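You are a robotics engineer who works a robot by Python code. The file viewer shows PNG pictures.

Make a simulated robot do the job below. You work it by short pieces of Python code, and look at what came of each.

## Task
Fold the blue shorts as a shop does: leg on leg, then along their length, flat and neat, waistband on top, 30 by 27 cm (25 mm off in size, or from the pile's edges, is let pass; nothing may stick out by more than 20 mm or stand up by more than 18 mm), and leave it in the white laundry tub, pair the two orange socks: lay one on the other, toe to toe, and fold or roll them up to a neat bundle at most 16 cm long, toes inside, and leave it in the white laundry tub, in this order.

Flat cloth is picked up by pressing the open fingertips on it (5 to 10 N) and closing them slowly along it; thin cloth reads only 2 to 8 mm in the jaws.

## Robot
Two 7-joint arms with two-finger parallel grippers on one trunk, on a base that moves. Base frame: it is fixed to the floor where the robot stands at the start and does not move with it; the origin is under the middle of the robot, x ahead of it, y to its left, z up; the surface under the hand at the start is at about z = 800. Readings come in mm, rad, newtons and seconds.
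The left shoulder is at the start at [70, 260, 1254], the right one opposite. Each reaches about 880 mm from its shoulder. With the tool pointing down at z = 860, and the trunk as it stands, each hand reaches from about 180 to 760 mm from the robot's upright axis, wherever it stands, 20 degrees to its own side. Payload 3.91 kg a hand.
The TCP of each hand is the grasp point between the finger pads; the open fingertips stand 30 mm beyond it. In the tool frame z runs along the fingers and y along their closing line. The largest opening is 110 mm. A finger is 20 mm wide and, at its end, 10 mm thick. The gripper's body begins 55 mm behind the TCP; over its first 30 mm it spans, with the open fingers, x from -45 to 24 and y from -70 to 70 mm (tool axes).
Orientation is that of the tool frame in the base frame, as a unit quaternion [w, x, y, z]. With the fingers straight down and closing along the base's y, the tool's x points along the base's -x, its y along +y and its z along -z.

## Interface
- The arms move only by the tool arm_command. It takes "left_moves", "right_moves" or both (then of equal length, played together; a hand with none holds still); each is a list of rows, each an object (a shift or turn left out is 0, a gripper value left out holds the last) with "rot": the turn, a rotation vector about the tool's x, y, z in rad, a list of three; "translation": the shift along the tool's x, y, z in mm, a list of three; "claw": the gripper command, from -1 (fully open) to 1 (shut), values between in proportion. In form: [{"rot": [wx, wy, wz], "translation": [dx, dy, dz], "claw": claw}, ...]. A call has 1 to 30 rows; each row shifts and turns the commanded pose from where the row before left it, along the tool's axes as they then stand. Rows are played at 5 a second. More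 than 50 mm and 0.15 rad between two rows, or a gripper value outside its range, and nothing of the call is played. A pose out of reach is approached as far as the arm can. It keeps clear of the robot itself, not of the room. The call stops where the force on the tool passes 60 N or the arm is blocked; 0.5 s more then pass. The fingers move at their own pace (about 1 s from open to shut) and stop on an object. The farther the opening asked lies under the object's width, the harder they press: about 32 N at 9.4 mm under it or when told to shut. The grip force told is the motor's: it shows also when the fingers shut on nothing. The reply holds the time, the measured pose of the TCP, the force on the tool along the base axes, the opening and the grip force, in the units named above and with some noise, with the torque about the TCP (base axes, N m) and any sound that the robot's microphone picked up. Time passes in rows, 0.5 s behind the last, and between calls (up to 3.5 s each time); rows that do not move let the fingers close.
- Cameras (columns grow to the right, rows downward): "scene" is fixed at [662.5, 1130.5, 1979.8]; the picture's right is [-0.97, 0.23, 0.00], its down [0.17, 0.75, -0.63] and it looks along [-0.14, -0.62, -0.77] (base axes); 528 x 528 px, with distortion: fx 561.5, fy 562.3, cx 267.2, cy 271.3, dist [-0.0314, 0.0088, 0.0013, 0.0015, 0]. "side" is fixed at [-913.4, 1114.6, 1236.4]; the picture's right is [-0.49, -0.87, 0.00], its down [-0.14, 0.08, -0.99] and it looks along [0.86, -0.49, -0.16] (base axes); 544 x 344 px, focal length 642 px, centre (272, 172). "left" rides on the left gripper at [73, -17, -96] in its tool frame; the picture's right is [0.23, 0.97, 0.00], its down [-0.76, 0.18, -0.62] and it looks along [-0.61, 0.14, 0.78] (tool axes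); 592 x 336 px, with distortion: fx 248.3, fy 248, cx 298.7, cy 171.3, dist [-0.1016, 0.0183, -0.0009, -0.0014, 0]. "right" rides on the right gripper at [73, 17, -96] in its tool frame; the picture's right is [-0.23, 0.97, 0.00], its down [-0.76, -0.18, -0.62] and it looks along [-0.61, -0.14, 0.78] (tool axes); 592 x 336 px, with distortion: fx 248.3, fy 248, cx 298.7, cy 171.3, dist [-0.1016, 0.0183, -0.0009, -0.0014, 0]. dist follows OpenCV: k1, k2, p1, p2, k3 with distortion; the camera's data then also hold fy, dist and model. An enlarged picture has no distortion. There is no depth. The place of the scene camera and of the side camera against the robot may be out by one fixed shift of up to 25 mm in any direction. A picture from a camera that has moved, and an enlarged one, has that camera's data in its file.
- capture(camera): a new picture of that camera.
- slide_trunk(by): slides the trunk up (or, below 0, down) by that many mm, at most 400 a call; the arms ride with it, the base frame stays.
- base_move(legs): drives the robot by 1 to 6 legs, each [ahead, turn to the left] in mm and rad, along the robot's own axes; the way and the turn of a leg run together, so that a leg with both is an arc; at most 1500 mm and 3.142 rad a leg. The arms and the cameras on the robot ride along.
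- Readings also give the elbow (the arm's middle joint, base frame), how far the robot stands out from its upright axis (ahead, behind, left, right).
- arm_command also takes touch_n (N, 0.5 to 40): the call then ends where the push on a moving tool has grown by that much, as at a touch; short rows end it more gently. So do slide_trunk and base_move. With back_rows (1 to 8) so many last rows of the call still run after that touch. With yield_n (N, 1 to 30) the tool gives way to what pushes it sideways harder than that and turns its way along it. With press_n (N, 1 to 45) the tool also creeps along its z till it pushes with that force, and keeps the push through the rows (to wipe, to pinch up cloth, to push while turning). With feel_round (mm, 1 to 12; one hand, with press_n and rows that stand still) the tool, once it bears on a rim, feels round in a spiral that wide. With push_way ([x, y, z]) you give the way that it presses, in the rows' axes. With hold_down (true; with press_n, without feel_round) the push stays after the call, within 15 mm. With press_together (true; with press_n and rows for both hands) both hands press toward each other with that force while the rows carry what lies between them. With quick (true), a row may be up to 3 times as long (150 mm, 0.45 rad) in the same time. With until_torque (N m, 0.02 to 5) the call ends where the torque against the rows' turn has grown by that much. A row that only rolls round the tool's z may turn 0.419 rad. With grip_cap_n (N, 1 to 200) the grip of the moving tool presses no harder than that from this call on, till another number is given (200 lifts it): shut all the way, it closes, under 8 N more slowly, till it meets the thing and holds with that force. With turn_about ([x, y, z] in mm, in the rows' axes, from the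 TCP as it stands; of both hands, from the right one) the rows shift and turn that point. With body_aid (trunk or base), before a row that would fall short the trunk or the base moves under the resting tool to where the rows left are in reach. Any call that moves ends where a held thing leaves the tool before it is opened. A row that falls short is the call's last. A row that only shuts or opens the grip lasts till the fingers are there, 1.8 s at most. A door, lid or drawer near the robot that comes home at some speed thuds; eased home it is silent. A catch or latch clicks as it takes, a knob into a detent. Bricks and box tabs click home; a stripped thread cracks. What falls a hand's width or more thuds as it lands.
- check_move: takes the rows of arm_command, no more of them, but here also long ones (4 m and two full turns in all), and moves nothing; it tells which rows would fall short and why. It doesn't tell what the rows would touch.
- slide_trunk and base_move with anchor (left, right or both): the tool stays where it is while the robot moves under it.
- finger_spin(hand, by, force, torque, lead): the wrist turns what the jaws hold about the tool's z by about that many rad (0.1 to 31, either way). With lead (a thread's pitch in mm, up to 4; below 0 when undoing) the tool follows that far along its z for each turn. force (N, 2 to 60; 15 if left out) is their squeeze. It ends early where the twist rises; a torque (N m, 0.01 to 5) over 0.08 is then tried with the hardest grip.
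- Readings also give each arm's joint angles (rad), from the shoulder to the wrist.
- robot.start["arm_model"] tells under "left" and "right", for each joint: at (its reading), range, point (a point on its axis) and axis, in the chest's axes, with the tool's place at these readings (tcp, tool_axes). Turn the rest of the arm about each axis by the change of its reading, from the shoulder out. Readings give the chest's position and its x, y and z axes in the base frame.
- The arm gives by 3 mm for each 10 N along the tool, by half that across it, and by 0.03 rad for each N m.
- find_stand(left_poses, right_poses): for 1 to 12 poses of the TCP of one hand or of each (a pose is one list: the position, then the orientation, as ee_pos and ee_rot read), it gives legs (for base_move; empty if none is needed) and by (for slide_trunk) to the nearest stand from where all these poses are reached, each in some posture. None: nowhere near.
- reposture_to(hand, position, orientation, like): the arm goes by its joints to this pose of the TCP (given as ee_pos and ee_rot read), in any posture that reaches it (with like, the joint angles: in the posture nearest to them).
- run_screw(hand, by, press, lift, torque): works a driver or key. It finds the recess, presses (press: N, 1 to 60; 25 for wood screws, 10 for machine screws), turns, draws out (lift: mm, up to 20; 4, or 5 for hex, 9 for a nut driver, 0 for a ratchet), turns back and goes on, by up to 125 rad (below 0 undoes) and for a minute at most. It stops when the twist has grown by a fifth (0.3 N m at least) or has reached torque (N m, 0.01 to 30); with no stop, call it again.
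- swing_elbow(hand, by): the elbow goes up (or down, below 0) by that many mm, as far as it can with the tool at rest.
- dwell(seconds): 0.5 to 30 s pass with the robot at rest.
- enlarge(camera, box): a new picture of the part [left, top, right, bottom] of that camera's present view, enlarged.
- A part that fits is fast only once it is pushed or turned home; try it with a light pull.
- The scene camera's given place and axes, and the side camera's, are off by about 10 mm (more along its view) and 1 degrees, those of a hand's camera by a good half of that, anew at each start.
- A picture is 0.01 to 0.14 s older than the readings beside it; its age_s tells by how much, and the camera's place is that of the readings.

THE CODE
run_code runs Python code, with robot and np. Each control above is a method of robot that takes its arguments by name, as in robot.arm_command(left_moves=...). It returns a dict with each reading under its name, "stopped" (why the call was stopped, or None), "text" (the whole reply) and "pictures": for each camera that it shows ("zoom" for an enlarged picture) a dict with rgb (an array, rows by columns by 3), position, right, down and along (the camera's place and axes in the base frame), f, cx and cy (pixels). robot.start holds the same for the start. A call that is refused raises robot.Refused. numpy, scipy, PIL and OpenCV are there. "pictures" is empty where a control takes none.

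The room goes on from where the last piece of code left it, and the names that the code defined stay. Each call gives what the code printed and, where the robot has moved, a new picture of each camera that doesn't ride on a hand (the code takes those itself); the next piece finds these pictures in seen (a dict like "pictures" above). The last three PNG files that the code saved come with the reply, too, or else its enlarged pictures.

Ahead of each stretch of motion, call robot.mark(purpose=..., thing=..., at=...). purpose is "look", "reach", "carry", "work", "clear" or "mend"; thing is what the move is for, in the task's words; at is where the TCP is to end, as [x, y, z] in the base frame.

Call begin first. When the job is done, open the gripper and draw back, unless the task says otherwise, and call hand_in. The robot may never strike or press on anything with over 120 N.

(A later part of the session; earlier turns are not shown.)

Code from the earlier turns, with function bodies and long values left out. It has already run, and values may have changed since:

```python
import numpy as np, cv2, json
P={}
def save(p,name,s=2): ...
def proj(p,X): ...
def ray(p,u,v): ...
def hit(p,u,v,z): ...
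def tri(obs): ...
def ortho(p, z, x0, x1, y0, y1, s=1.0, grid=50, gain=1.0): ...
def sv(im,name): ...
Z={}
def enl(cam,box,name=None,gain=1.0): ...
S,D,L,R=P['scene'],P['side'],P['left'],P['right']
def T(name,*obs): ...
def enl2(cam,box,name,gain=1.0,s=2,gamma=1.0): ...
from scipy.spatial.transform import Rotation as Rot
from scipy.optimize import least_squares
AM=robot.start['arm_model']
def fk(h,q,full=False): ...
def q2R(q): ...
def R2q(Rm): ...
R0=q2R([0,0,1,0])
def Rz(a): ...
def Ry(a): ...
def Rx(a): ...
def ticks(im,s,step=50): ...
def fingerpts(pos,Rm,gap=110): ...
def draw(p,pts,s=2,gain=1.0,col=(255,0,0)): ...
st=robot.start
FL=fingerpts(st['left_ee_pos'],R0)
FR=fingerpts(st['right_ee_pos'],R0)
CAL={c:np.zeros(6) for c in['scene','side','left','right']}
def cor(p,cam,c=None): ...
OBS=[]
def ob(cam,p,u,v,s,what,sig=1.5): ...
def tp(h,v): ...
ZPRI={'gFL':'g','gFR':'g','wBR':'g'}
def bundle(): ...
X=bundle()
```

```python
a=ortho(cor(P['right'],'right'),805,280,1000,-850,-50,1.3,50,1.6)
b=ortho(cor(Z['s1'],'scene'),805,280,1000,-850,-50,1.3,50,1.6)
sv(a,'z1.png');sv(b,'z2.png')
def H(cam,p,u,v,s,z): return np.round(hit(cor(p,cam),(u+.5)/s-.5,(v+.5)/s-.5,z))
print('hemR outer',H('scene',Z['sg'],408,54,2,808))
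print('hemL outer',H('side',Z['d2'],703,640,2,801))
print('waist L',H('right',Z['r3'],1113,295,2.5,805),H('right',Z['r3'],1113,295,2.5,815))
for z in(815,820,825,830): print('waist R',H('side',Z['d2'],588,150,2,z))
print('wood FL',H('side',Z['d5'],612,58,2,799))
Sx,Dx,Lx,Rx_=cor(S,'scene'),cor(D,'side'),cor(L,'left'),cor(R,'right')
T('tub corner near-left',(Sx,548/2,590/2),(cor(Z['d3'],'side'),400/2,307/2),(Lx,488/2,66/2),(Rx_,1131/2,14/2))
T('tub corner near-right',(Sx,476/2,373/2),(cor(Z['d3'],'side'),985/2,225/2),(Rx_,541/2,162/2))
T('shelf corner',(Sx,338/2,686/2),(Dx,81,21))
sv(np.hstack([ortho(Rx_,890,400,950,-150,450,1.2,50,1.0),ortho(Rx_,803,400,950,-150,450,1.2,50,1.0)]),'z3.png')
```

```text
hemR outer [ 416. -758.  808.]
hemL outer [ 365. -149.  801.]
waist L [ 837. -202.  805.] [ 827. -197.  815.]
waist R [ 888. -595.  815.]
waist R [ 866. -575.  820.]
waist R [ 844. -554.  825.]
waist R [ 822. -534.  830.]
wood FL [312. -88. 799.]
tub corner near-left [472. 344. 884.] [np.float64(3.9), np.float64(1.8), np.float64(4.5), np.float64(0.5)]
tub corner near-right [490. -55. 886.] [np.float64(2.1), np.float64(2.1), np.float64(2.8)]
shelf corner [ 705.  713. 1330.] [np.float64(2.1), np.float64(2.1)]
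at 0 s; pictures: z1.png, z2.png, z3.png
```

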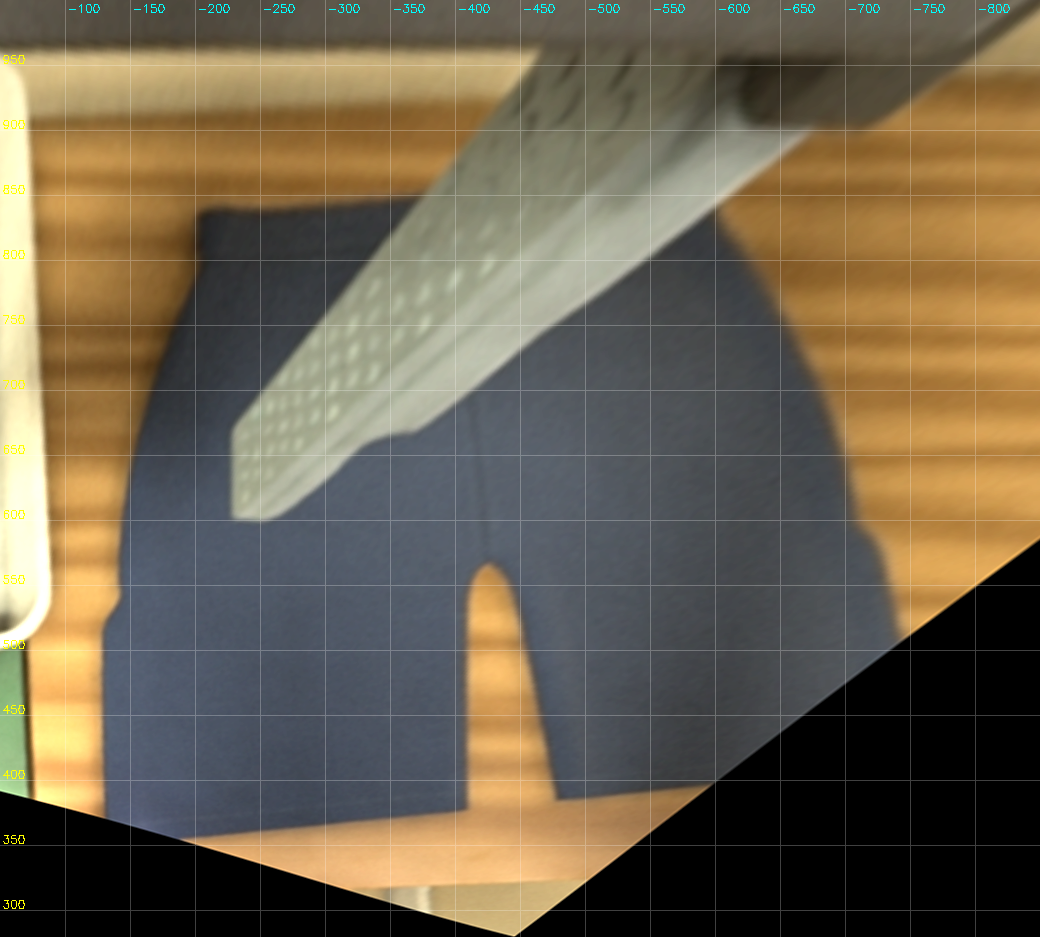

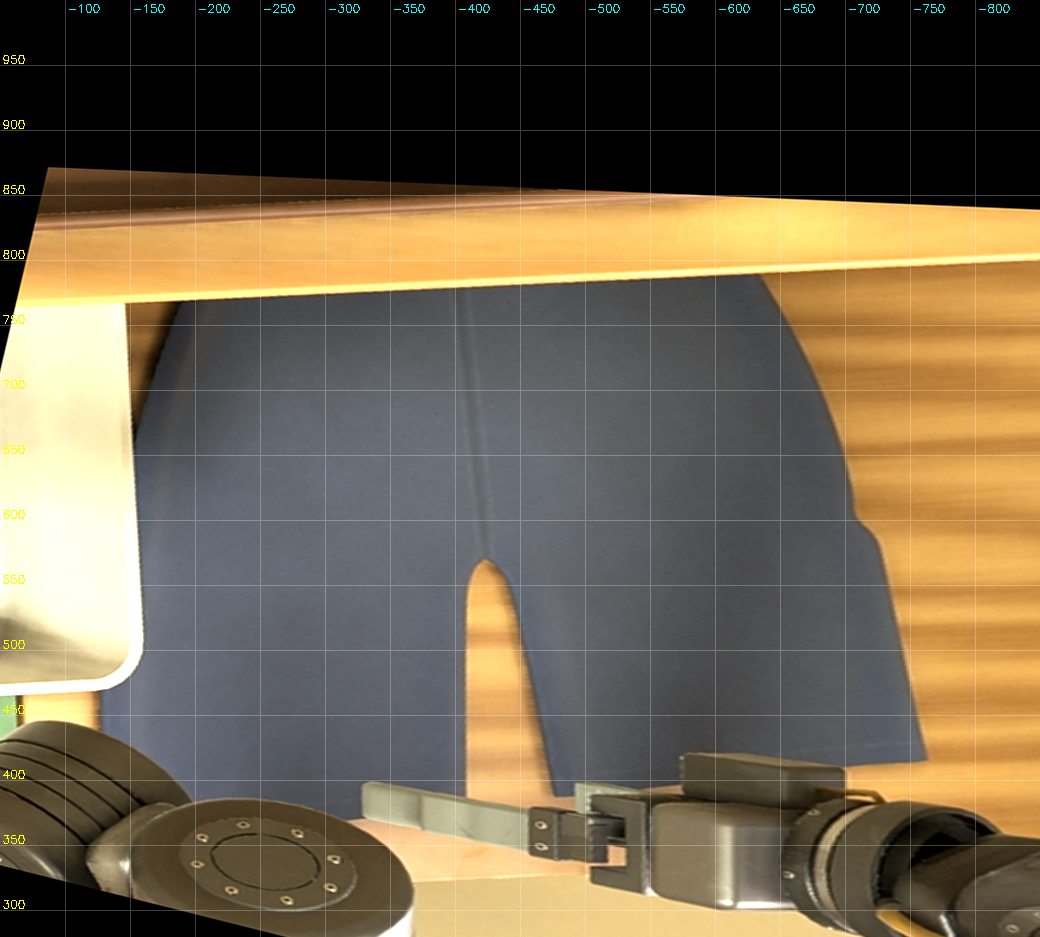

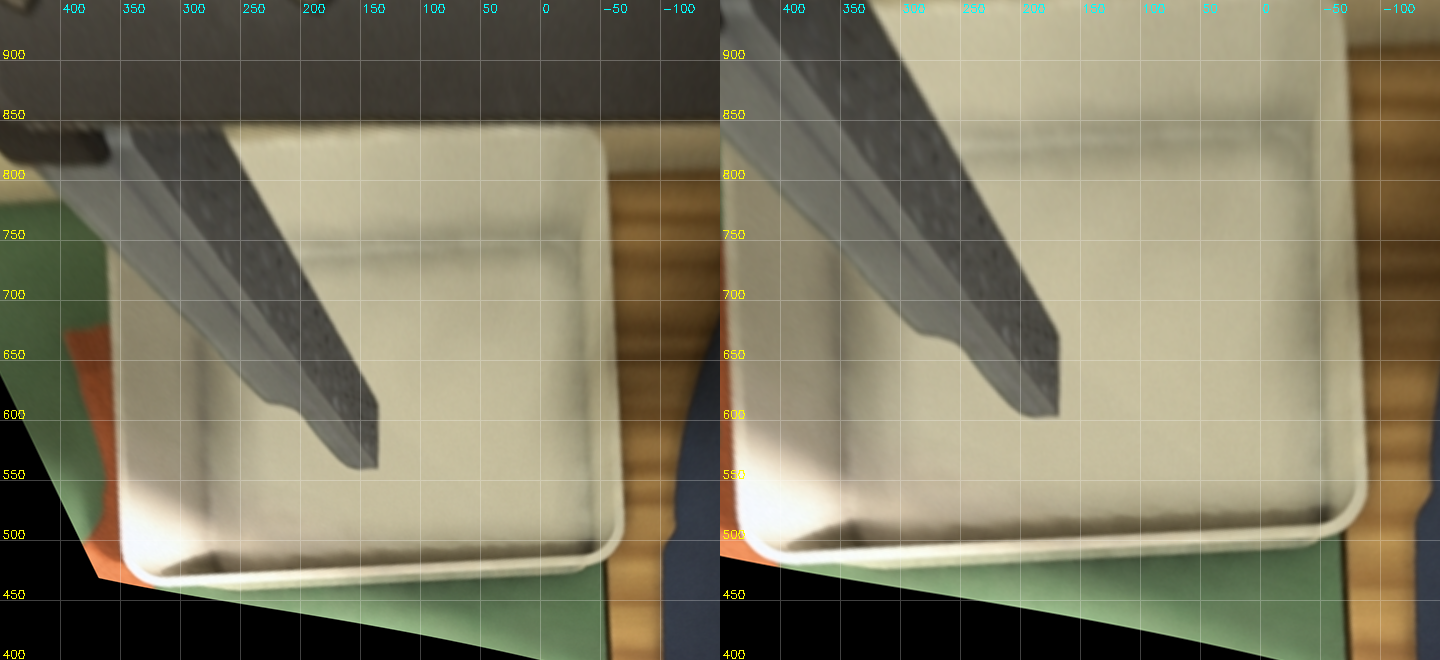

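```python
RNG={h:np.array(AM[h]['range']) for h in AM}
AX={h:np.array([np.array(a)/np.linalg.norm(a) for a in AM[h]['axis']]) for h in AM}
PT={h:np.array(AM[h]['point']) for h in AM}; AT={h:np.array(AM[h]['at']) for h in AM}
def rod(a,t):
    K=np.array([[0,-a[2],a[1]],[a[2],0,-a[0]],[-a[1],a[0],0]]); return np.eye(3)+np.sin(t)*K+(1-np.cos(t))*K@K
def fkj(h,q):
    Rm=np.eye(3); t=np.zeros(3); pts=np.zeros((7,3)); ax=np.zeros((7,3))
    for i in range(7):
        p=PT[h][i]; pts[i]=Rm@p+t; ax[i]=Rm@AX[h][i]
        Ri=rod(AX[h][i],q[i]-AT[h][i]); t=Rm@(p-Ri@p)+t; Rm=Rm@Ri
    pos=Rm@np.array(AM[h]['tcp'])+t; Rt=Rm@np.array(AM[h]['tool_axes']).T
    J=np.vstack([np.cross(ax,pos-pts).T,ax.T*200])
    return pos,Rt,pts,J
def ik(h,pos,Rt,q0,it=60,mid=0.0):
    q=np.array(q0,float); lo,hi=RNG[h][:,0]+.03,RNG[h][:,1]-.03
    for i in range(it):
        p,Rc,pts,J=fkj(h,q)
        e=np.concatenate([pos-p,Rot.from_matrix(Rt@Rc.T).as_rotvec()*200])
        if np.linalg.norm(e)<0.3 and (mid==0 or i>12): break
        W=np.ones(7)
        for k in range(3):
            Jw=J*W; dq=W*(Jw.T@np.linalg.solve(Jw@Jw.T+100*np.eye(6),e))
            blk=((q<=lo+1e-6)&(dq<0))|((q>=hi-1e-6)&(dq>0))
            if not blk.any(): break
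            W[blk]=0
        if mid and i<=10:
            n=np.linalg.svd(J)[2][-1]; g=-(((q-(lo+hi)/2)/((hi-lo)/2))**5); dq=dq+mid*n*(n@g)
        m=np.abs(dq).max(); dq=dq*min(1,0.3/m) if m>0 else dq
        q=np.clip(q+dq,lo,hi)
    p,Rc,pts,J=fkj(h,q)
    return q,np.linalg.norm(np.concatenate([pos-p,Rot.from_matrix(Rt@Rc.T).as_rotvec()*200]))
def segd(a,b,c,d):
    s=np.linspace(0,1,9)[:,None]; A=a+(b-a)*s; B=c+(d-c)*s
    return np.linalg.norm(A[:,None]-B[None],axis=2).min()
def caps(h,q):
    p,Rt,pts,J=fkj(h,q)
    return [(pts[1],pts[1],80),(pts[1],pts[3],58),(pts[3],pts[4],50),(pts[4],pts[5],50),(pts[5],p-Rt[:,2]*70,45),
            (p+Rt@[-8,-45,-85],p+Rt@[-8,45,-85],42),(p+Rt@[73,0,-105],p+Rt@[73,0,-105],32),(p-Rt[:,2]*55,p+Rt[:,2]*20,20)]
def clear(ql,qr):
    return min(segd(a,b,c,d)-r-s for a,b,r in caps('left',ql) for c,d,s in caps('right',qr))
def toch(stand,pos,Rt):
    x,y,hd,z=stand; Rb=Rz(hd); return Rb.T@(np.array(pos,float)-[x,y,z]),Rb.T@Rt
def elbows(h,pos,Rt,q0,n=14,step=0.12):
    # self-motion samples
    q,e=ik(h,pos,Rt,q0,100)
    if e>1: return []
    out=[q]
    for sg in(1,-1):
        qq=q.copy(); prev=None
        for k in range(n):
            nv=np.linalg.svd(fkj(h,qq)[3])[2][-1]
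            if prev is None: nv=nv*sg*np.sign(nv[np.argmax(abs(nv))])
            elif nv@prev<0: nv=-nv
            prev=nv; q2,e=ik(h,pos,Rt,np.clip(qq+nv*step,RNG[h][:,0]+.03,RNG[h][:,1]-.03),15)
            if e>1 or np.linalg.norm(q2-qq)<0.02: break
            qq=q2; out.append(qq)
    return out
# garment frame
GA=5.4; eu=Rz(GA)@[-1,0,0]; ev=Rz(GA)@[0,1,0]; W0=np.array([852,-399,0.])
def G(u,v,z): return W0+eu*u+ev*v+[0,0,z]
def toG(p): d=np.array([p[0],p[1],0])-W0; return np.round([d@eu,d@ev])
for n,p in dict(crotch=X['crotch'],hemLi=X['hemLi'],hemRi=[386,-478],hemRo=[416,-760],hemLo=[351,-131],wL=[834,-201],wR=[866,-575],nL=X['notchL'],nR=X['notchR']).items(): print(n,toG(p))
def fold1(t,leanL,leanR=0,uL=30,uR=435,RL=160,RR=275):
    a=np.pi*t
    RLm=Rz(GA)@Ry(-leanL)@R0; RRm=Rz(GA)@Ry(-leanR)@R0
    pl=G(uL,-RL*np.cos(a),802+12*t+0.7*RL*np.sin(a))-RLm[:,2]*30
    pr=G(uR,-RR*np.cos(a),802+12*t+0.7*RR*np.sin(a))-RRm[:,2]*30
    return pl,RLm,pr,RRm
import itertools,time
t0=time.time()
for by,hd,cz,lean in itertools.product([-200,-300,-400],[-20,-35,-50],[1150,1250],[30]):
    stand=(35,by,hd,cz); res=[]
    ql=AT['left'].copy(); qr=AT['right'].copy()
    for t in(0,0.5,0.75,1):
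        pl,RLm,pr,RRm=fold1(t,lean)
        ql,el=ik('left',*toch(stand,pl,RLm),ql,100,0.3); qr,er=ik('right',*toch(stand,pr,RRm),qr,100,0.3)
        c=clear(ql,qr); cb=c
        if el<1 and er<1 and t>0.6:
            Ls=elbows('left',*toch(stand,pl,RLm),ql,8,0.2)
            cb=max(clear(a,qr) for a in Ls)
        res.append((round(el),round(er),round(c),round(cb)))
    print(stand,lean,res)
print(time.time()-t0)
```

```text
crotch [284.  -1.]
hemLi [473.  32.]
hemRi [471. -35.]
hemRo [ 468. -318.]
hemLo [474. 314.]
wL [ -1. 199.]
wR [   3. -177.]
nL [287. 285.]
nR [ 283. -280.]
(35, -200, -20, 1150) 30 [(386, 158, 325, 325), (219, 43, 208, 208), (145, 0, 171, 171), (147, 28, 164, 164)]
(35, -200, -20, 1250) 30 [(433, 168, 355, 355), (257, 42, 213, 213), (190, 0, 158, 158), (205, 47, 180, 180)]
(35, -200, -35, 1150) 30 [(266, 185, 304, 304), (110, 46, 203, 203), (58, 39, 127, 127), (69, 98, 144, 144)]
(35, -200, -35, 1250) 30 [(319, 191, 267, 267), (150, 57, 229, 229), (99, 62, 153, 153), (128, 117, 158, 158)]
(35, -200, -50, 1150) 30 [(171, 205, 275, 275), (51, 79, 201, 201), (42, 102, 69, 69), (40, 170, 119, 119)]
(35, -200, -50, 1250) 30 [(227, 219, 275, 275), (93, 109, 227, 227), (60, 129, 122, 122), (75, 184, 140, 140)]
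(35, -300, -20, 1150) 30 [(312, 118, 316, 316), (147, 0, 197, 197), (82, 24, 130, 130), (87, 88, 172, 172)]
(35, -300, -20, 1250) 30 [(360, 126, 303, 303), (187, 0, 187, 187), (130, 36, 157, 157), (153, 100, 180, 180)]
(35, -300, -35, 1150) 30 [(198, 138, 259, 259), (54, 25, 180, 180), (28, 86, 84, 84), (32, 157, 133, 133)]
(35, -300, -35, 1250) 30 [(254, 155, 306, 306), (92, 44, 218, 218), (62, 106, 134, 134), (94, 172, 168, 168)]
(35, -300, -50, 1150) 30 [(124, 161, 270, 270), (36, 79, 137, 137), (20, 146, 27, 27), (7, 223, 101, 101)]
(35, -300, -50, 1250) 30 [(179, 179, 282, 282), (55, 105, 157, 157), (24, 175, 89, 89), (29, 234, 138, 138)]
(35, -400, -20, 1150) 30 [(241, 80, 275, 275), (84, 0, 167, 167), (26, 88, 92, 92), (37, 159, 146, 146)]
(35, -400, -20, 1250) 30 [(293, 90, 283, 283), (124, 0, 178, 178), (75, 98, 160, 160), (111, 162, 183, 183)]
(35, -400, -35, 1150) 30 [(137, 98, 252, 252), (21, 38, 113, 113), (0, 148, 61, 61), (0, 223, 132, 132)]
(35, -400, -35, 1250) 30 [(195, 112, 268, 268), (53, 61, 150, 150), (19, 166, 124, 124), (52, 232, 158, 158)]
(35, -400, -50, 1150) 30 [(90, 139, 255, 255), (18, 98, 71, 71), (0, 208, -6, -6), (0, 290, 99, 99)]
(35, -400, -50, 1250) 30 [(145, 161, 294, 294), (22, 126, 95, 95), (0, 236, 68, 68), (0, 291, 139, 139)]
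5.228953838348389
at 0 s; pictures: none, as the robot has not moved
```

```python
stand=(35,-400,-20,1150)
pl,RLm,pr,RRm=fold1(0,30); print(pl,pr,toch(stand,pr,RRm)[0])
q,e=ik('right',*toch(stand,pr,RRm),AT['right'],200); print(np.round(q,2),e)
rng=np.random.default_rng(0)
for k in range(12):
    q,e=ik('right',*toch(stand,pr,RRm),rng.uniform(RNG['right'][:,0],RNG['right'][:,1]),100); print(np.round(q,2),round(e),np.round(fkj('right',q)[2][3]))
for h in('left','right'):
    p,Rt,pts,J=fkj(h,np.zeros(7)); print(h,np.round(p),np.round(Rt,2),np.round(pts),np.round(J[3:].T/200,2))
r=robot.check_move(right_moves=[{'translation':[-100,-350,300]}]); print(r['text'])
r=robot.check_move(left_moves=[{'translation':[-200,-150,250]}]); print(r['text'])
```

```text
[ 822.25704172 -562.52478844  827.98076211] [ 444.81033156 -713.71665656  832.        ] [ 492.39316033 -154.63383885 -318.        ]
[ 2.05 -0.08 -2.54  2.06 -0.69 -0.08 -2.97] 80.32890787934095
[ 1.14  0.2  -2.54  0.06  1.44  1.63  2.97] 251 [ 399. -318. -180.]
[ 2.94  2.54  2.54  2.48  0.28 -1.33  0.14] 215 [  30. -461. -320.]
[ 1.88 -0.37  2.54  1.53  1.04  0.43 -2.97] 76 [ 420. -140.   85.]
[-1.12  2.54  0.76  2.12 -0.64  0.01  2.51] 95 [ 371. -458.  120.]
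[ 1.22 -0.37  2.54  0.06 -1.44  1.98  1.63] 129 [ 399. -139. -146.]
[ 2.05 -0.08 -2.54  2.06 -0.69 -0.08 -2.97] 80 [ 416. -214.  149.]
[ 2.05 -0.08 -2.54  2.06 -0.69 -0.08 -2.97] 80 [ 416. -214.  149.]
[-1.12  2.54  0.76  2.12 -0.64  0.01  2.51] 95 [ 371. -458.  120.]
[-1.12  2.54  2.54  0.06 -1.44 -1.98  0.18] 688 [ 348. -461.  162.]
[ 1.88 -0.37  2.54  1.53  1.04  0.43 -2.97] 76 [ 420. -140.   85.]
[-1.12  2.54  0.76  2.12 -0.64  0.01  2.51] 95 [ 371. -458.  120.]
[ 2.94  1.6  -2.54  2.48  1.05  1.98 -1.38] 573 [  96. -639.   -0.]
left [  70.  260. -878.] [[-1. -0.  0.]
 [-0.  1.  0.]
 [-0.  0. -1.]] [[  70.  188.    0.]
 [  70.  260.    0.]
 [  70.  260. -113.]
 [ 101.  260. -378.]
 [  70.  260. -610.]
 [  70.  260. -688.]
 [  70.  260. -743.]] [[ 0. -1. -0.]
 [ 1. -0.  0.]
 [-0. -0.  1.]
 [-0. -1. -0.]
 [ 1. -0.  0.]
 [-0. -1. -0.]
 [-0. -0.  1.]]
right [  70. -260. -878.] [[-1.  0.  0.]
 [ 0.  1.  0.]
 [-0.  0. -1.]] [[  70. -188.    0.]
 [  70. -260.    0.]
 [  70. -260. -113.]
 [ 101. -260. -378.]
 [  70. -260. -610.]
 [  70. -260. -688.]
 [  70. -260. -743.]] [[ 0. -1. -0.]
 [-1. -0. -0.]
 [ 0.  0. -1.]
 [ 0. -1. -0.]
 [-1. -0. -0.]
 [-0. -1. -0.]
 [ 0.  0. -1.]]
right hand would fall short: row 1 (row 1: joint 3, 7 at its end (1 is at the shoulder); short by 285.0 mm and 0.017 rad; another posture of the arm reaches the last pose; with body_aid the robot looks for a place from which the rows are in reach)
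left hand would fall short: row 1 (row 1: joint 1, 2 at its end (1 is at the shoulder); short by 208.0 mm and 0.0 rad; another posture of the arm reaches the last pose; with body_aid the robot looks for a place from which the rows are in reach)
at 0 s; pictures: scene, side
```

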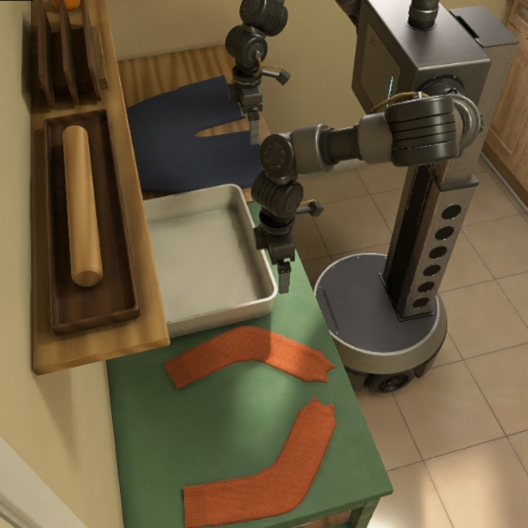

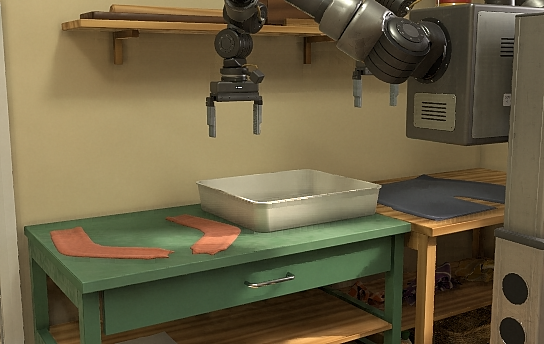

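```python
def bfk(h,Q):
    n=len(Q); Rm=np.tile(np.eye(3),(n,1,1)); t=np.zeros((n,3)); pts=np.zeros((n,7,3)); ax=np.zeros((n,7,3))
    for i in range(7):
        p=PT[h][i]; a=AX[h][i]; pts[:,i]=Rm@p+t; ax[:,i]=Rm@a
        K=np.array([[0,-a[2],a[1]],[a[2],0,-a[0]],[-a[1],a[0],0]]); th=(Q[:,i]-AT[h][i])[:,None,None]
        Ri=np.eye(3)+np.sin(th)*K+(1-np.cos(th))*(K@K)
        t=np.einsum('nij,nj->ni',Rm,p-Ri@p)+t; Rm=Rm@Ri
    pos=Rm@np.array(AM[h]['tcp'])+t; Rt=Rm@np.array(AM[h]['tool_axes']).T
    J=np.concatenate([np.cross(ax,pos[:,None]-pts),ax*200],2).transpose(0,2,1)
    return pos,Rt,pts,J
def bik(h,pos,Rt,Q,it=50,m=.04):
    Q=np.array(Q,float); lo,hi=RNG[h][:,0]+m,RNG[h][:,1]-m
    for i in range(it+1):
        p,Rc,pts,J=bfk(h,Q)
        e=np.concatenate([pos-p,Rot.from_matrix(Rt@Rc.transpose(0,2,1)).as_rotvec()*200],1)
        if i==it: break
        W=np.ones_like(Q)
        for k in range(2):
            Jw=J*W[:,None]; dq=W*np.einsum('nji,nj->ni',Jw,np.linalg.solve(Jw@Jw.transpose(0,2,1)+200*np.eye(6),e[...,None])[...,0])
            W[((Q<=lo+1e-6)&(dq<0))|((Q>=hi-1e-6)&(dq>0))]=0
        dq*=np.minimum(1,0.35/(np.abs(dq).max(1)+1e-9))[:,None]
        Q=np.clip(Q+dq,lo,hi)
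    return Q,np.linalg.norm(e,axis=1),pts
def allsol(h,pos,Rt,n=200,seed=0):
    rg=np.random.default_rng(seed); Q=rg.uniform(RNG[h][:,0],RNG[h][:,1],(n,7))
    Q[:n//2]=np.clip(np.array([0.8,0.6,0,1.3,0,-1,0])+rg.normal(size=(n//2,7))*[.6,.5,1,.4,.7,.7,1],RNG[h][:,0],RNG[h][:,1])
    Q,e,pts=bik(h,pos,Rt,Q); k=e<1.5
    return Q[k],pts[k]
def show(h,stand,pos,Rt,n=200):
    Q,pts=allsol(h,*toch(stand,pos,Rt),n); keep=[]
    for i in np.argsort(pts[:,3,2]):
        if all(np.abs(Q[i]-Q[j]).max()>0.45 for j in keep): keep.append(i)
    for i in keep: print('  ',h,np.round(Q[i],2),'elbow',np.round(Rz(stand[2])@pts[i,3]+[stand[0],stand[1],stand[3]]))
    if not keep: print('  none')
stand=(35,-300,-30,1200)
for t in(0,0.5,1):
    pl,RLm,pr,RRm=fold1(t,35); print('t',t)
    show('left',stand,pl,RLm); show('right',stand,pr,RRm); print('  flipped'); show('right',stand,pr,RRm@Rz(180))
```

```text
t 0
  none
   right [ 1.4   0.31 -1.63  1.36 -1.43 -0.13  2.01] elbow [ 239. -816. 1136.]
   right [ 1.63  0.25 -2.09  1.46 -1.07  0.11  2.17] elbow [ 255. -805. 1206.]
  flipped
   right [ 1.4   0.31 -1.63  1.36 -1.43 -0.13 -1.14] elbow [ 239. -816. 1136.]
   right [ 1.65  0.24 -2.14  1.46 -1.03  0.13 -0.95] elbow [ 258. -802. 1213.]
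t 0.5
   left [ 0.83  0.22 -0.38  1.39 -0.1  -1.72  0.93] elbow [ 515. -197.  971.]
   left [ 0.85  0.23 -0.53  1.38  0.36 -1.72  0.59] elbow [ 519. -196.  975.]
   left [ 0.85  0.19 -0.24  1.35 -0.59 -1.72  1.28] elbow [ 517. -206.  977.]
   left [ 0.91  0.22 -0.68  1.29  0.92 -1.73  0.17] elbow [ 525. -210.  990.]
   left [ 0.92  0.16 -0.14  1.24 -1.1  -1.73  1.69] elbow [ 526. -220.  997.]
   left [ 0.98  0.16 -0.75  1.14  1.37 -1.72 -0.24] elbow [ 527. -238. 1009.]
   left [ 1.49  0.39 -1.49  1.12 -1.42 -0.68  2.85] elbow [ 596. -189. 1175.]
   left [ 1.89  0.2  -2.51  1.29 -0.9  -0.08 -2.96] elbow [ 568. -244. 1294.]
   right [ 1.9  -0.17 -1.61  1.72 -1.43  0.3   2.86] elbow [ 314. -654. 1317.]
  flipped
   right [ 1.9  -0.17 -1.61  1.72 -1.43  0.3  -0.28] elbow [ 314. -654. 1317.]
   right [ 2.2  -0.22 -1.98  1.79 -0.89  0.48 -0.13] elbow [ 281. -615. 1404.]
   right [ 2.44 -0.35 -2.29  1.83 -0.38  0.56  0.03] elbow [ 249. -549. 1452.]
t 1
   left [ 0.43  0.35 -0.13  1.62  0.18 -1.54  0.52] elbow [440. -91. 888.]
   left [ 0.46  0.33 -0.23  1.59  0.64 -1.53  0.13] elbow [ 445. -104.  890.]
   left [ 0.43  0.35 -0.04  1.62 -0.28 -1.54  0.88] elbow [444. -86. 891.]
   left [ 0.52  0.27 -0.26  1.52  1.11 -1.5  -0.31] elbow [ 452. -133.  896.]
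   left [ 0.47  0.37  0.02  1.58 -0.73 -1.53  1.26] elbow [457. -86. 900.]
   left [ 0.63 -0.04  0.16  1.45  1.41 -1.18 -1.04] elbow [ 436. -242.  913.]
   left [ 0.56  0.42 -0.03  1.5  -1.2  -1.48  1.73] elbow [484. -81. 924.]
   left [ 0.79 -0.28  0.64  1.49  1.25 -0.88 -1.34] elbow [ 424. -323.  957.]
   left [ 0.71  0.59 -0.38  1.45 -1.42 -1.27  2.22] elbow [526. -51. 975.]
   left [ 0.94  0.75 -0.91  1.47 -1.34 -1.01  2.52] elbow [ 560.  -26. 1042.]
   left [ 1.21  0.8  -1.42  1.5  -1.2  -0.81  2.72] elbow [ 583.  -26. 1105.]
   left [ 1.55  0.74 -2.05  1.54 -0.98 -0.6   2.96] elbow [ 601.  -55. 1180.]
   left [ 1.59 -0.35  2.16  1.61  0.47 -0.35 -2.11] elbow [ 487. -385. 1190.]
  none
  flipped
  none
at 0 s; pictures: none, as the robot has not moved
```

```python
t0=time.time()
TS=[0,.25,.5,.75,1]
SOL={}
for by in(-250,-350,-450):
  for cz in(1150,1300):
    print('by',by,'cz',cz)
    for hd in(-60,-45,-30,-15,0,15):
        stand=(35,by,hd,cz); s=''
        for key in('L15','L35','R'):
            s+=' '+key+':'
            for t in TS:
                pl,RLm,pr,RRm=fold1(t,15 if key=='L15' else 35)
                if key=='R':
                    Q,pts=allsol('right',*toch(stand,pr,RRm@Rz(180)),40); Q2,pts2=allsol('right',*toch(stand,pr,RRm),40); Q=np.vstack([Q,Q2])
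                else: Q,pts=allsol('left',*toch(stand,pl,RLm),40)
                SOL[(by,cz,hd,key,t)]=Q
                s+='#' if len(Q)>2 else '+' if len(Q) else '.'
        print('  hd',hd,s)
print(time.time()-t0)
```

```text
by -250 cz 1150
  hd -60  L15:##### L35:##### R:.....
  hd -45  L15:.#### L35:##### R:###..
  hd -30  L15:..### L35:.#### R:###..
  hd -15  L15:...## L35:..### R:####.
  hd 0  L15:..... L35:...## R:#####
  hd 15  L15:..... L35:..... R:##.##
by -250 cz 1300
  hd -60  L15:##### L35:##### R:.....
  hd -45  L15:.#### L35:.#### R:###..
  hd -30  L15:..### L35:..### R:###..
  hd -15  L15:...## L35:..### R:####.
  hd 0  L15:..... L35:..... R:#####
  hd 15  L15:..... L35:..... R:##.##
by -350 cz 1150
  hd -60  L15:##### L35:##### R:.....
  hd -45  L15:##### L35:##### R:##...
  hd -30  L15:.#### L35:##### R:###..
  hd -15  L15:..### L35:.#### R:###..
  hd 0  L15:...## L35:..### R:####.
  hd 15  L15:..... L35:..... R:#.###
by -350 cz 1300
  hd -60  L15:##### L35:##### R:.....
  hd -45  L15:##### L35:##### R:##...
  hd -30  L15:.#### L35:.#### R:###..
  hd -15  L15:..### L35:..### R:###..
  hd 0  L15:..... L35:...## R:####.
  hd 15  L15:..... L35:..... R:#####
by -450 cz 1150
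  hd -60  L15:##### L35:##### R:.....
  hd -45  L15:##### L35:##### R:#....
  hd -30  L15:##### L35:##### R:##...
  hd -15  L15:.#### L35:##### R:###..
  hd 0  L15:...## L35:..### R:###..
  hd 15  L15:..... L35:...## R:#.##.
by -450 cz 1300
  hd -60  L15:##### L35:##### R:.....
  hd -45  L15:##### L35:##### R:#....
  hd -30  L15:.#### L35:##### R:##...
  hd -15  L15:..### L35:.#### R:###..
  hd 0  L15:...#. L35:..### R:###..
  hd 15  L15:..... L35:..... R:####.
28.554439306259155
at 0 s; pictures: none, as the robot has not moved
```

```python
def bcaps(h,Q):
    p,Rt,pts,J=bfk(h,Q)
    f=lambda v:p+Rt@np.array(v,float)
    s=np.linspace(0,1,6)[None,:,None]
    seg=lambda a,b:a[:,None]+(b-a)[:,None]*s
    C=[pts[:,1][:,None],seg(pts[:,2],pts[:,3]),seg(pts[:,3],pts[:,4]),pts[:,5][:,None],f([0,0,-130])[:,None],f([-8,-42,-85])[:,None],f([-8,42,-85])[:,None],f([73,0,-100])[:,None],f([0,0,-30])[:,None],f([0,0,10])[:,None]]
    r=np.array([80]+[58]*6+[50]*6+[52,42,40,40,30,22,20.])
    return p,Rt,pts,np.concatenate(C,1),r
def boxd(P,lo,hi):
    d=np.maximum(np.maximum(np.array(lo)-P,P-np.array(hi)),0); ins=np.minimum(P-np.array(lo),np.array(hi)-P).min(-1)
    return np.linalg.norm(d,axis=-1)-np.maximum(ins,0)
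def envd(Pw,r):
    Pr=Pw@Rz(2.3)   # room-aligned
    sh=boxd(Pr,[732,-1200,1300],[950,690,1600]); wall=905-Pr[...,0]; tub=boxd(Pr,[475,-90,700],[850,335,888]); rw=Pr[...,1]+1010
    return np.minimum(np.minimum(sh,wall),np.minimum(tub,rw))-r
def toW(stand,P):
    return P@Rz(stand[2]).T+[stand[0],stand[1],stand[3]]
def tips1(t,uL=35,uR=435,RL=160,RR=278):
    a=np.pi*t
    return G(uL,-RL*np.cos(a),802+12*t+0.7*RL*np.sin(a)),G(uR,-RR*np.cos(a),802+12*t+0.7*RR*np.sin(a))
def opt1(ts,ph,x0,verbose=True,bx=35):
    n=len(ts); TL=np.array([tips1(t)[0] for t in ts]); TR=np.array([tips1(t)[1] for t in ts]); ph=np.array(ph)
    def f(x,rep=False):
        by,cz=x[0]*100,x[1]*100; hds=np.degrees(x[2:4]); QL=x[4:4+7*n].reshape(n,7); QR=x[4+7*n:].reshape(n,7)
        Rb=np.array([Rz(hds[k]) for k in ph]); o=np.array([bx,by,cz]); r=[]; CC=[]; info={}
        for h,Q,Tt in(('left',QL,TL),('right',QR,TR)):
            p,Rt,pts,C,rad=bcaps(h,Q); Rw=Rb@Rt; tip=np.einsum('nij,nj->ni',Rb,p+Rt[:,:,2]*30)+o
            r.append((tip-Tt).ravel()/2)
            Rg=Rz(-GA)@Rw; yv=Rg[:,:,1]*np.sign(Rg[:,1,1])[:,None]; zv=Rg[:,:,2]
            yaw=np.degrees(np.arctan2(-yv[:,0],yv[:,1])); roll=-np.degrees(np.arcsin(yv[:,2])); lean=np.degrees(np.arcsin(zv[:,0]))
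            r+= [yaw/6,lean/20,roll/20,[roll[0]*2,yaw[0]/3,yaw[-1]/3,min(roll[-1]-5,0)/2,lean[0]/10]]
            lo,hi=RNG[h].T; r.append((np.maximum(lo+.2-Q,0)+np.maximum(Q-hi+.2,0)).ravel()*25); r.append(np.maximum(.6-Q[:,3],0)*15)
            r.append(np.diff(Q,axis=0).ravel()*1.5)
            Cw=np.einsum('nij,nkj->nki',Rb,C)+o; ed=envd(Cw,rad); r.append(np.minimum(ed-30,0).ravel()/5)
            ch=boxd(C[:,3:],[-150,-175,-160],[150,175,160])-rad[3:]; r.append(np.minimum(ch-25,0).ravel()/5)
            CC.append(C); info[h]=(np.round(np.linalg.norm(tip-Tt,axis=1)),np.round(yaw),np.round(roll),np.round(lean),np.round(ed.min(1)),np.round(Q,2),Rw)
            k=np.nonzero(np.diff(ph))[0]
            for kk in k: r.append(Rot.from_matrix(Rw[kk].T@Rw[kk+1]).as_rotvec()*60)
        d=np.linalg.norm(CC[0][:,:,None]-CC[1][:,None],axis=-1)-rad[:,None]-rad[None]; dm=d.min(2)
        r.append(np.minimum(dm-55,0).ravel()/8); r.append([(hds[0]-hds[1])/30,(cz-1200)/200])
        if rep: return by,cz,hds,info,np.round(dm.min(1))
        return np.concatenate([np.ravel(a) for a in r])
    s=least_squares(f,x0,max_nfev=60); by,cz,hds,info,dm=f(s.x,True)
    if verbose:
        print('cost',round(s.cost,1),'by',round(by),'cz',round(cz),'hd',np.round(hds),'clear',dm)
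        for h in info: print(h,'err',info[h][0],'yaw',info[h][1],'roll',info[h][2],'lean',info[h][3],'env',info[h][4]); print(info[h][5])
    return s.x,info
t0=time.time()
ts=[0,.3,.55,.8,1]; n=5
x0=np.concatenate([[-2.2,12,-.55,-.55],np.tile([1.4,.6,-1.5,1.2,-1.2,-.7,-.3],n),np.tile([1.7,0,-1.9,1.5,-1.1,.2,-.4],n)])
xa,ia=opt1(ts,[0]*5,x0)
ts=[0,.3,.55,.55,.8,1]; n=6
x0=np.concatenate([[-2.2,12,-.8,-.2],np.tile([1.4,.6,-1.5,1.2,-1.2,-.7,-.3],n),np.tile([1.7,0,-1.9,1.5,-1.1,.2,-.4],n)])
xb,ib=opt1(ts,[0,0,0,1,1,1],x0); print(time.time()-t0)
```

```text
cost 59.4 by -72 cz 1076 hd [-60. -60.] clear [203. 279. 251. 112. 116.]
left err [2. 0. 0. 0. 0.] yaw [-7. -2. -1. -0. -0.] roll [ 0. 28. 23. 17.  9.] lean [46. 13. 10.  8.  8.] env [91. 32. 30. 30. 30.]
[[ 1.25  0.24 -0.78  0.49 -0.2  -1.26 -1.7 ]
 [ 1.6   0.66 -1.24  0.76 -1.27 -0.28 -0.42]
 [ 1.92  0.95 -1.78  1.25 -1.27  0.05 -0.11]
 [ 2.06  1.15 -2.01  1.49 -1.27  0.08 -0.08]
 [ 1.94  1.14 -2.06  1.48 -1.27  0.05 -0.09]]
right err [1. 0. 0. 0. 2.] yaw [-2. -1.  0.  2. 11.] roll [  0.   4.  -3. -23.   1.] lean [31. 19. 17. 26. 55.] env [193. 314. 307. 165. 121.]
[[ 1.66 -0.14 -2.37  0.56 -0.4   0.73 -1.34]
 [ 2.1  -0.2  -2.21  0.97 -0.81  0.71 -1.25]
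 [ 2.2  -0.2  -1.75  1.4  -1.05  0.54 -0.9 ]
 [ 1.77 -0.21 -1.44  1.81 -1.    0.06 -0.53]
 [ 1.14 -0.25 -1.58  2.08 -0.95 -1.03 -1.17]]
cost 40.3 by -227 cz 990 hd [-52.  -6.] clear [171. 207. 184. 170.  55.  65.]
left err [1. 0. 0. 0. 0. 0.] yaw [-2. -0. -2. -2. -3.  2.] roll [ 0. 14. 32. 32. 25. 47.] lean [27. 17. 25. 25. 14. -3.] env [61. 39. 70. 70. 46. 28.]
[[ 1.83  0.21 -2.37  0.58 -1.24  0.3  -0.19]
 [ 2.15  0.58 -2.24  1.07 -1.22  0.32 -0.07]
 [ 2.46  1.14 -2.24  1.78 -1.12 -0.1   0.12]
 [ 1.95 -0.21 -2.19  0.61 -0.65  0.53 -0.  ]
 [ 1.92 -0.08 -2.16  0.59 -0.87  0.72 -0.35]
 [ 1.71  0.12 -2.42  0.57  0.17  1.09 -2.83]]
right err [0. 0. 0. 0. 0. 1.] yaw [-0. -0.  1.  1.  0. -0.] roll [  0.   1. -13. -12.  -7.   2.] lean [ 7. 12. 16. 16.  2. -3.] env [193. 309. 307. 239. 158.  66.]
[[ 1.99 -0.21 -2.23  0.96 -1.01  0.72 -1.28]
 [ 2.31 -0.17 -1.94  1.21 -1.14  0.75 -1.06]
 [ 2.3  -0.2  -1.47  1.45 -1.14  0.65 -0.58]
 [ 2.4   0.6  -1.5   2.24 -1.27  0.59  0.13]
 [ 2.24  0.02 -1.52  1.94 -1.23  0.58  0.31]
 [ 2.07 -0.28 -1.67  1.74 -1.27  0.5   0.3 ]]
11.780354022979736
at 0 s; pictures: none, as the robot has not moved
```

```python
def envd(Pw,r,tub_open=False):
    Pr=Pw@Rz(2.3)   # room-aligned
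    sh=boxd(Pr,[732,-1200,1300],[950,690,1600]); wall=905-Pr[...,0]; rw=Pr[...,1]+1010
    tub=boxd(Pr,[475,-90,700],[850,335,888]) if not tub_open else 1e3
    return np.minimum(np.minimum(sh,wall),np.minimum(tub,rw))-r
def optg(WP,ph,x0,fix={},bx=35,tub_open=False,nfev=60,verbose=True):
    # WP: {'left':[(tip,R,w3)],...}; w3 = degrees tolerance about world x,y,z
    n=len(ph); ph=np.array(ph); nph=ph.max()+1; hs=list(WP)
    def f(x,rep=False):
        by=x[0]*100; czs=x[1:1+nph]*100; hds=np.degrees(x[1+nph:1+2*nph]); QQ=x[1+2*nph:].reshape(len(hs),n,7)
        Rb=np.array([Rz(hds[k]) for k in ph]); o=np.array([[bx,by,czs[k]] for k in ph]); r=[]; CC=[]; info={}
        for h,Q in zip(hs,QQ):
            Tt=np.array([w[0] for w in WP[h]]); RT=np.array([w[1] for w in WP[h]]); Wt=np.array([w[2] for w in WP[h]],float)
            p,Rt,pts,C,rad=bcaps(h,Q); Rw=Rb@Rt; tip=np.einsum('nij,nj->ni',Rb,p+Rt[:,:,2]*30)+o
            r.append((tip-Tt).ravel()/2)
            e=np.degrees(Rot.from_matrix(Rw@RT.transpose(0,2,1)).as_rotvec()); r.append(e/Wt)
            lo,hi=RNG[h].T; r.append((np.maximum(lo+.25-Q,0)+np.maximum(Q-hi+.25,0)).ravel()*20); r.append(np.maximum(.7-Q[:,3],0)*10)
            r.append(np.diff(Q,axis=0).ravel()*1.0)
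            Cw=np.einsum('nij,nkj->nki',Rb,C)+o[:,None]; ed=envd(Cw,rad,tub_open); r.append(np.minimum(ed-35,0).ravel()/5)
            ch=boxd(C[:,3:],[-150,-175,-160],[150,175,160])-rad[3:]; r.append(np.minimum(ch-25,0).ravel()/5)
            CC.append(C); info[h]=(np.round(np.linalg.norm(tip-Tt,axis=1)),np.round(e),np.round(ed.min(1)),np.round(Q,2),Rw)
        dm=np.zeros((n,1))
        if len(hs)==2:
            d=np.linalg.norm(CC[0][:,:,None]-CC[1][:,None],axis=-1)-rad[:,None]-rad[None]; dm=d.min(2)
            r.append(np.minimum(dm-55,0).ravel()/8)
        r+=[np.diff(hds)/40,(czs-1200)/200,np.diff(czs)/60]
        if 'by' in fix: r.append([(by-fix['by'])/2])
        if 'cz' in fix: r.append([(czs[0]-fix['cz'])/2])
        if 'hd' in fix: r.append([(hds[0]-fix['hd'])*2])
        if rep: return by,czs,hds,info,np.round(dm.min(1))
        return np.concatenate([np.ravel(a) for a in r])
    s=least_squares(f,x0,max_nfev=nfev); by,cz,hds,info,dm=f(s.x,True)
    if verbose:
        print('cost',round(s.cost,1),'by',round(by),'cz',np.round(cz),'hd',np.round(hds),'clear',dm)
        for h in info: print(h,'err',info[h][0],'rot',info[h][1].tolist(),'env',info[h][2]); print(info[h][3])
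    return s.x,info
YL=Rz(-90)@R0; YR=Rz(90)@R0
def st2(h,idx):
    Y=YL if h=='left' else YR; y0,y1=(-188,215) if h=='left' else(-383,20)
    W=[([590,y0,803],Rz(5)@Y,[15,.7,3]),([590,y0,1130],Ry(-15)@Y,[15,10,5]),([620,y1,1140],Ry(-30)@Y,[15,10,5]),([770,y1,1020],Ry(-35)@Y,[10,8,4]),([590,y1,825],Ry(-22)@Y,[8,3,3])]
    return [W[i] for i in idx]
for fix,idx,ph in(({'by':-100},[0,1,2,3,4],[0]*5),({'by':-170},[0,1,2,3,4],[0,0,1,1,1])):
    n=len(ph); k=max(ph)+1
    x0=np.concatenate([[fix['by']/100],[12.5]*k,[0,.4][:k],np.tile([1.6,.4,-1.6,1.4,-1.1,-.2,1.2],n),np.tile([1.7,0,-1.9,1.5,-1.1,.2,1.2],n)])
    optg({h:st2(h,idx) for h in('left','right')},ph,x0,fix,tub_open=True)
```

```text
cost 5.8 by -100 cz [1171.] hd [5.] clear [141. 124. 108. 112. 108.]
left err [0. 0. 0. 0. 0.] rot [[-21.0, -0.0, 0.0], [-15.0, -3.0, -1.0], [1.0, 2.0, 0.0], [0.0, -1.0, 0.0], [-0.0, 0.0, -0.0]] env [221. 112.  88.  81. 247.]
[[ 1.48 -0.17 -1.8   1.05 -1.    0.18  1.27]
 [ 2.16 -0.16 -1.66  1.28 -1.22  0.35  1.51]
 [ 2.35  0.59 -2.02  1.77 -1.22  0.19  1.07]
 [ 2.01  0.43 -2.16  1.35 -0.84 -0.01  0.89]
 [ 1.82  0.59 -2.26  1.87 -0.82 -0.3   1.1 ]]
right err [0. 0. 0. 0. 0.] rot [[-0.0, 0.0, -0.0], [-1.0, 0.0, -0.0], [6.0, 0.0, 1.0], [10.0, -3.0, 1.0], [5.0, 0.0, 0.0]] env [209. 114.  98.  97. 227.]
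[[ 1.82  0.64 -2.32  1.72 -0.96  0.11  1.05]
 [ 2.57  0.64 -2.3   1.89 -1.22  0.45  1.19]
 [ 2.29 -0.16 -1.88  1.38 -1.22  0.25  1.68]
 [ 1.87 -0.17 -1.89  0.96 -1.07 -0.14  1.31]
 [ 1.6  -0.16 -1.88  1.4  -1.22 -0.31  1.67]]
cost 2.7 by -170 cz [1169. 1173.] hd [-3. 21.] clear [86. 81. 84. 87. 92.]
left err [0. 0. 0. 0. 0.] rot [[0.0, 0.0, -0.0], [-1.0, 0.0, -0.0], [0.0, 1.0, 0.0], [0.0, -3.0, 0.0], [-0.0, 0.0, -0.0]] env [206. 107.  88.  88. 262.]
[[ 1.74 -0.13 -2.23  1.3  -0.95  0.33  1.62]
 [ 2.38 -0.05 -2.02  1.48 -1.15  0.59  1.57]
 [ 2.33  0.28 -2.25  1.44 -0.84  0.41  0.91]
 [ 1.92  0.06 -2.32  0.89 -0.59  0.3   0.79]
 [ 1.8   0.31 -2.32  1.52 -0.65 -0.04  0.88]]
right err [0. 0. 0. 0. 0.] rot [[-0.0, 0.0, -0.0], [-1.0, 0.0, -0.0], [0.0, 1.0, 0.0], [2.0, -1.0, 0.0], [-0.0, 0.0, 0.0]] env [215. 114.  97.  86. 189.]
[[ 1.8   0.26 -2.32  1.55 -0.89  0.23  1.16]
 [ 2.44  0.33 -2.16  1.73 -1.14  0.51  1.28]
 [ 2.37 -0.15 -2.12  1.38 -1.22  0.41  1.8 ]
 [ 2.01 -0.14 -2.32  1.04 -1.03  0.14  1.61]
 [ 1.74 -0.15 -2.15  1.43 -1.14 -0.1   1.96]]
at 0 s; pictures: none, as the robot has not moved
```

```python
RF=Rz(GA)@Rz(180)@R0   # camera on the far side
def wp1(ts):
    WL=[];WR=[]
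    for t in ts:
        tl,tr=tips1(t)
        if t==0: WL.append((tl,RF,[.5,10,3]));WR.append((tr,RF,[.5,8,3]))
        elif t==1: WL.append((tl,Rx(-25)@Ry(-15)@RF,[8,10,3]));WR.append((tr,Rx(-20)@RF,[8,10,3]))
        else: WL.append((tl,Rx(-25*t)@Ry(-15)@RF,[20,15,5]));WR.append((tr,Rx(-10*t)@RF,[20,15,5]))
    return {'left':WL,'right':WR}
for ts,ph in(([0,.25,.5,.5,.75,1],[0,0,0,1,1,1]),):
    n=len(ph);k=max(ph)+1
    x0=np.concatenate([[-1.8],[11]*k,[-.95,-.3][:k],np.tile([1.9,.5,-2.2,1.0,-1.1,.2,-.1],n),np.tile([2.1,-.1,-1.9,1.3,-1.1,.6,-.6],n)])
    xc,ic=optg(wp1(ts),ph,x0,{'by':-180},bx=30)
```

```text
cost 19.0 by -180 cz [1050. 1036.] hd [-55.  -8.] clear [174. 214. 214. 166.  76.  68.]
left err [1. 0. 0. 0. 0. 0.] rot [[-0.0, -34.0, -2.0], [-4.0, -3.0, -0.0], [2.0, 1.0, 0.0], [-29.0, -17.0, 0.0], [-6.0, -5.0, 0.0], [0.0, 0.0, 0.0]] env [78. 39. 35. 73. 53. 43.]
[[ 1.72  0.24 -2.33  0.61 -1.13  0.09 -0.08]
 [ 1.96  0.49 -2.27  0.86 -1.15  0.32 -0.08]
 [ 2.21  0.78 -2.32  1.27 -1.22  0.29 -0.05]
 [ 1.81 -0.16 -2.09  0.69 -0.44  0.28 -0.01]
 [ 1.9  -0.11 -2.29  0.7  -0.62  0.62 -0.05]
 [ 1.8  -0.   -2.29  0.77 -0.58  0.6  -0.09]]
right err [0. 0. 0. 0. 0. 0.] rot [[-0.0, -15.0, -0.0], [3.0, -15.0, -0.0], [16.0, -16.0, 0.0], [-2.0, 1.0, -0.0], [1.0, 1.0, 0.0], [19.0, 4.0, -0.0]] env [195. 276. 304. 277. 184.  66.]
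[[ 1.81 -0.18 -2.15  0.85 -0.94  0.54 -1.41]
 [ 2.12 -0.16 -2.03  1.13 -1.01  0.63 -1.18]
 [ 2.27 -0.17 -1.75  1.47 -0.91  0.65 -0.69]
 [ 2.59  0.37 -2.1   2.04 -1.22  0.79 -0.3 ]
 [ 2.35 -0.02 -1.75  1.93 -1.21  0.7   0.16]
 [ 1.97 -0.2  -1.74  1.85 -1.22  0.38  0.26]]
at 0 s; pictures: none, as the robot has not moved
```

```python
LAST={}
def brief(r):
    LAST.update({k:v for k,v in r.items() if k not in('pictures','text')})
    print('t',r.get('t'),'stopped:',r['stopped'])
    for h in('left','right'):
        if h+'_ee_pos' in r:
            Rm=q2R(r[h+'_ee_rot']); tip=np.array(r[h+'_ee_pos'])+Rm[:,2]*30
            print(h,'tip',np.round(tip,1),'z',np.round(Rm[:,2],2),'y',np.round(Rm[:,1],2),'F',r[h+'_force'],'gap',r[h+'_finger_gap'],r[h+'_finger_force'],'q',np.round(r[h+'_joint angles'],2),'elb',r[h+'_elbow'])
    print('base',r.get('robot x, y, heading'),'chest',r.get('chest position'))
    return r
def cap(c):
    return cor(robot.capture(camera=c)['pictures'][c],c)
robot.mark(purpose='reach',thing='blue shorts',at=[805,-560,830])
r=brief(robot.base_move(legs=[[0,-1.405],[192,0],[0,0.42]])); print(r['text'])
L1=cap('left');R1=cap('right')
save(L1,'left.png');save(R1,'right.png')
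sv(np.hstack([ortho(L1,805,280,1000,-850,-50,1.0,50,1.6),ortho(R1,805,280,1000,-850,-50,1.0,50,1.6)]),'z1.png')
```

```text
t 8.1 stopped: stopped in leg 2: the robot was blocked (the scanner: something stands in the base's way); the commanded pose is now the measured one
left tip [ 510.1 -476.1 1056.4] z [ 0.  0. -1.] y [0.98 0.19 0.  ] F [0.2, 0.2, 0.2] gap 110.0 0.0 q [-0.73  2.39  0.52  1.91 -1.    0.41  2.54] elb [568.0, -259.0, 1449.0]
right tip [ 100.6 -529.5 1115. ] z [ 0.  0. -1.] y [0.98 0.19 0.  ] F [0.3, 0.0, 0.1] gap 110.0 0.0 q [ 2.47 -0.13 -2.31  1.82 -0.53  0.68 -2.74] elb [-108.0, -430.0, 1532.0]
base [14.9, -77.3, -1.381] chest [16.3, -80.7, 1254.0]
t: 8.1
left_ee_pos: [510.1, -476.1, 1086.4]
left_ee_rot: [0.0, 0.635, 0.773, 0.0]
left_force: [0.2, 0.2, 0.2]
left_ft_torque: [-0.02, 0.03, 0.0]
left_finger_gap: 110.0
left_finger_force: 0.0
left_joint angles: [-0.733, 2.391, 0.52, 1.913, -1.004, 0.414, 2.538]
left_elbow: [568.0, -259.0, 1449.0]
right_ee_pos: [100.6, -529.5, 1145.0]
right_ee_rot: [0.0, 0.635, 0.773, 0.0]
right_force: [0.3, 0.0, 0.1]
right_ft_torque: [0.0, 0.04, 0.0]
right_finger_gap: 110.0
right_finger_force: 0.0
right_joint angles: [2.466, -0.127, -2.314, 1.819, -0.531, 0.681, -2.744]
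right_elbow: [-108.0, -430.0, 1532.0]
trunk travel left (down, up): [-764.0, 176.0]
robot x, y, heading: [14.9, -77.3, -1.381]
stands out: [540.0, 280.0, 590.0, 320.0]
chest position: [16.3, -80.7, 1254.0]
chest axes: [[0.1936, -0.9811, -0.0002], [0.9811, 0.1936, -0.0002], [0.0002, -0.0002, 1.0]]
stops so far: 1
stopped in leg 2: the robot was blocked (the scanner: something stands in the base's way); the commanded pose is now the measured one
at 8 s; pictures: scene, side, left.png, right.png, z1.png
```

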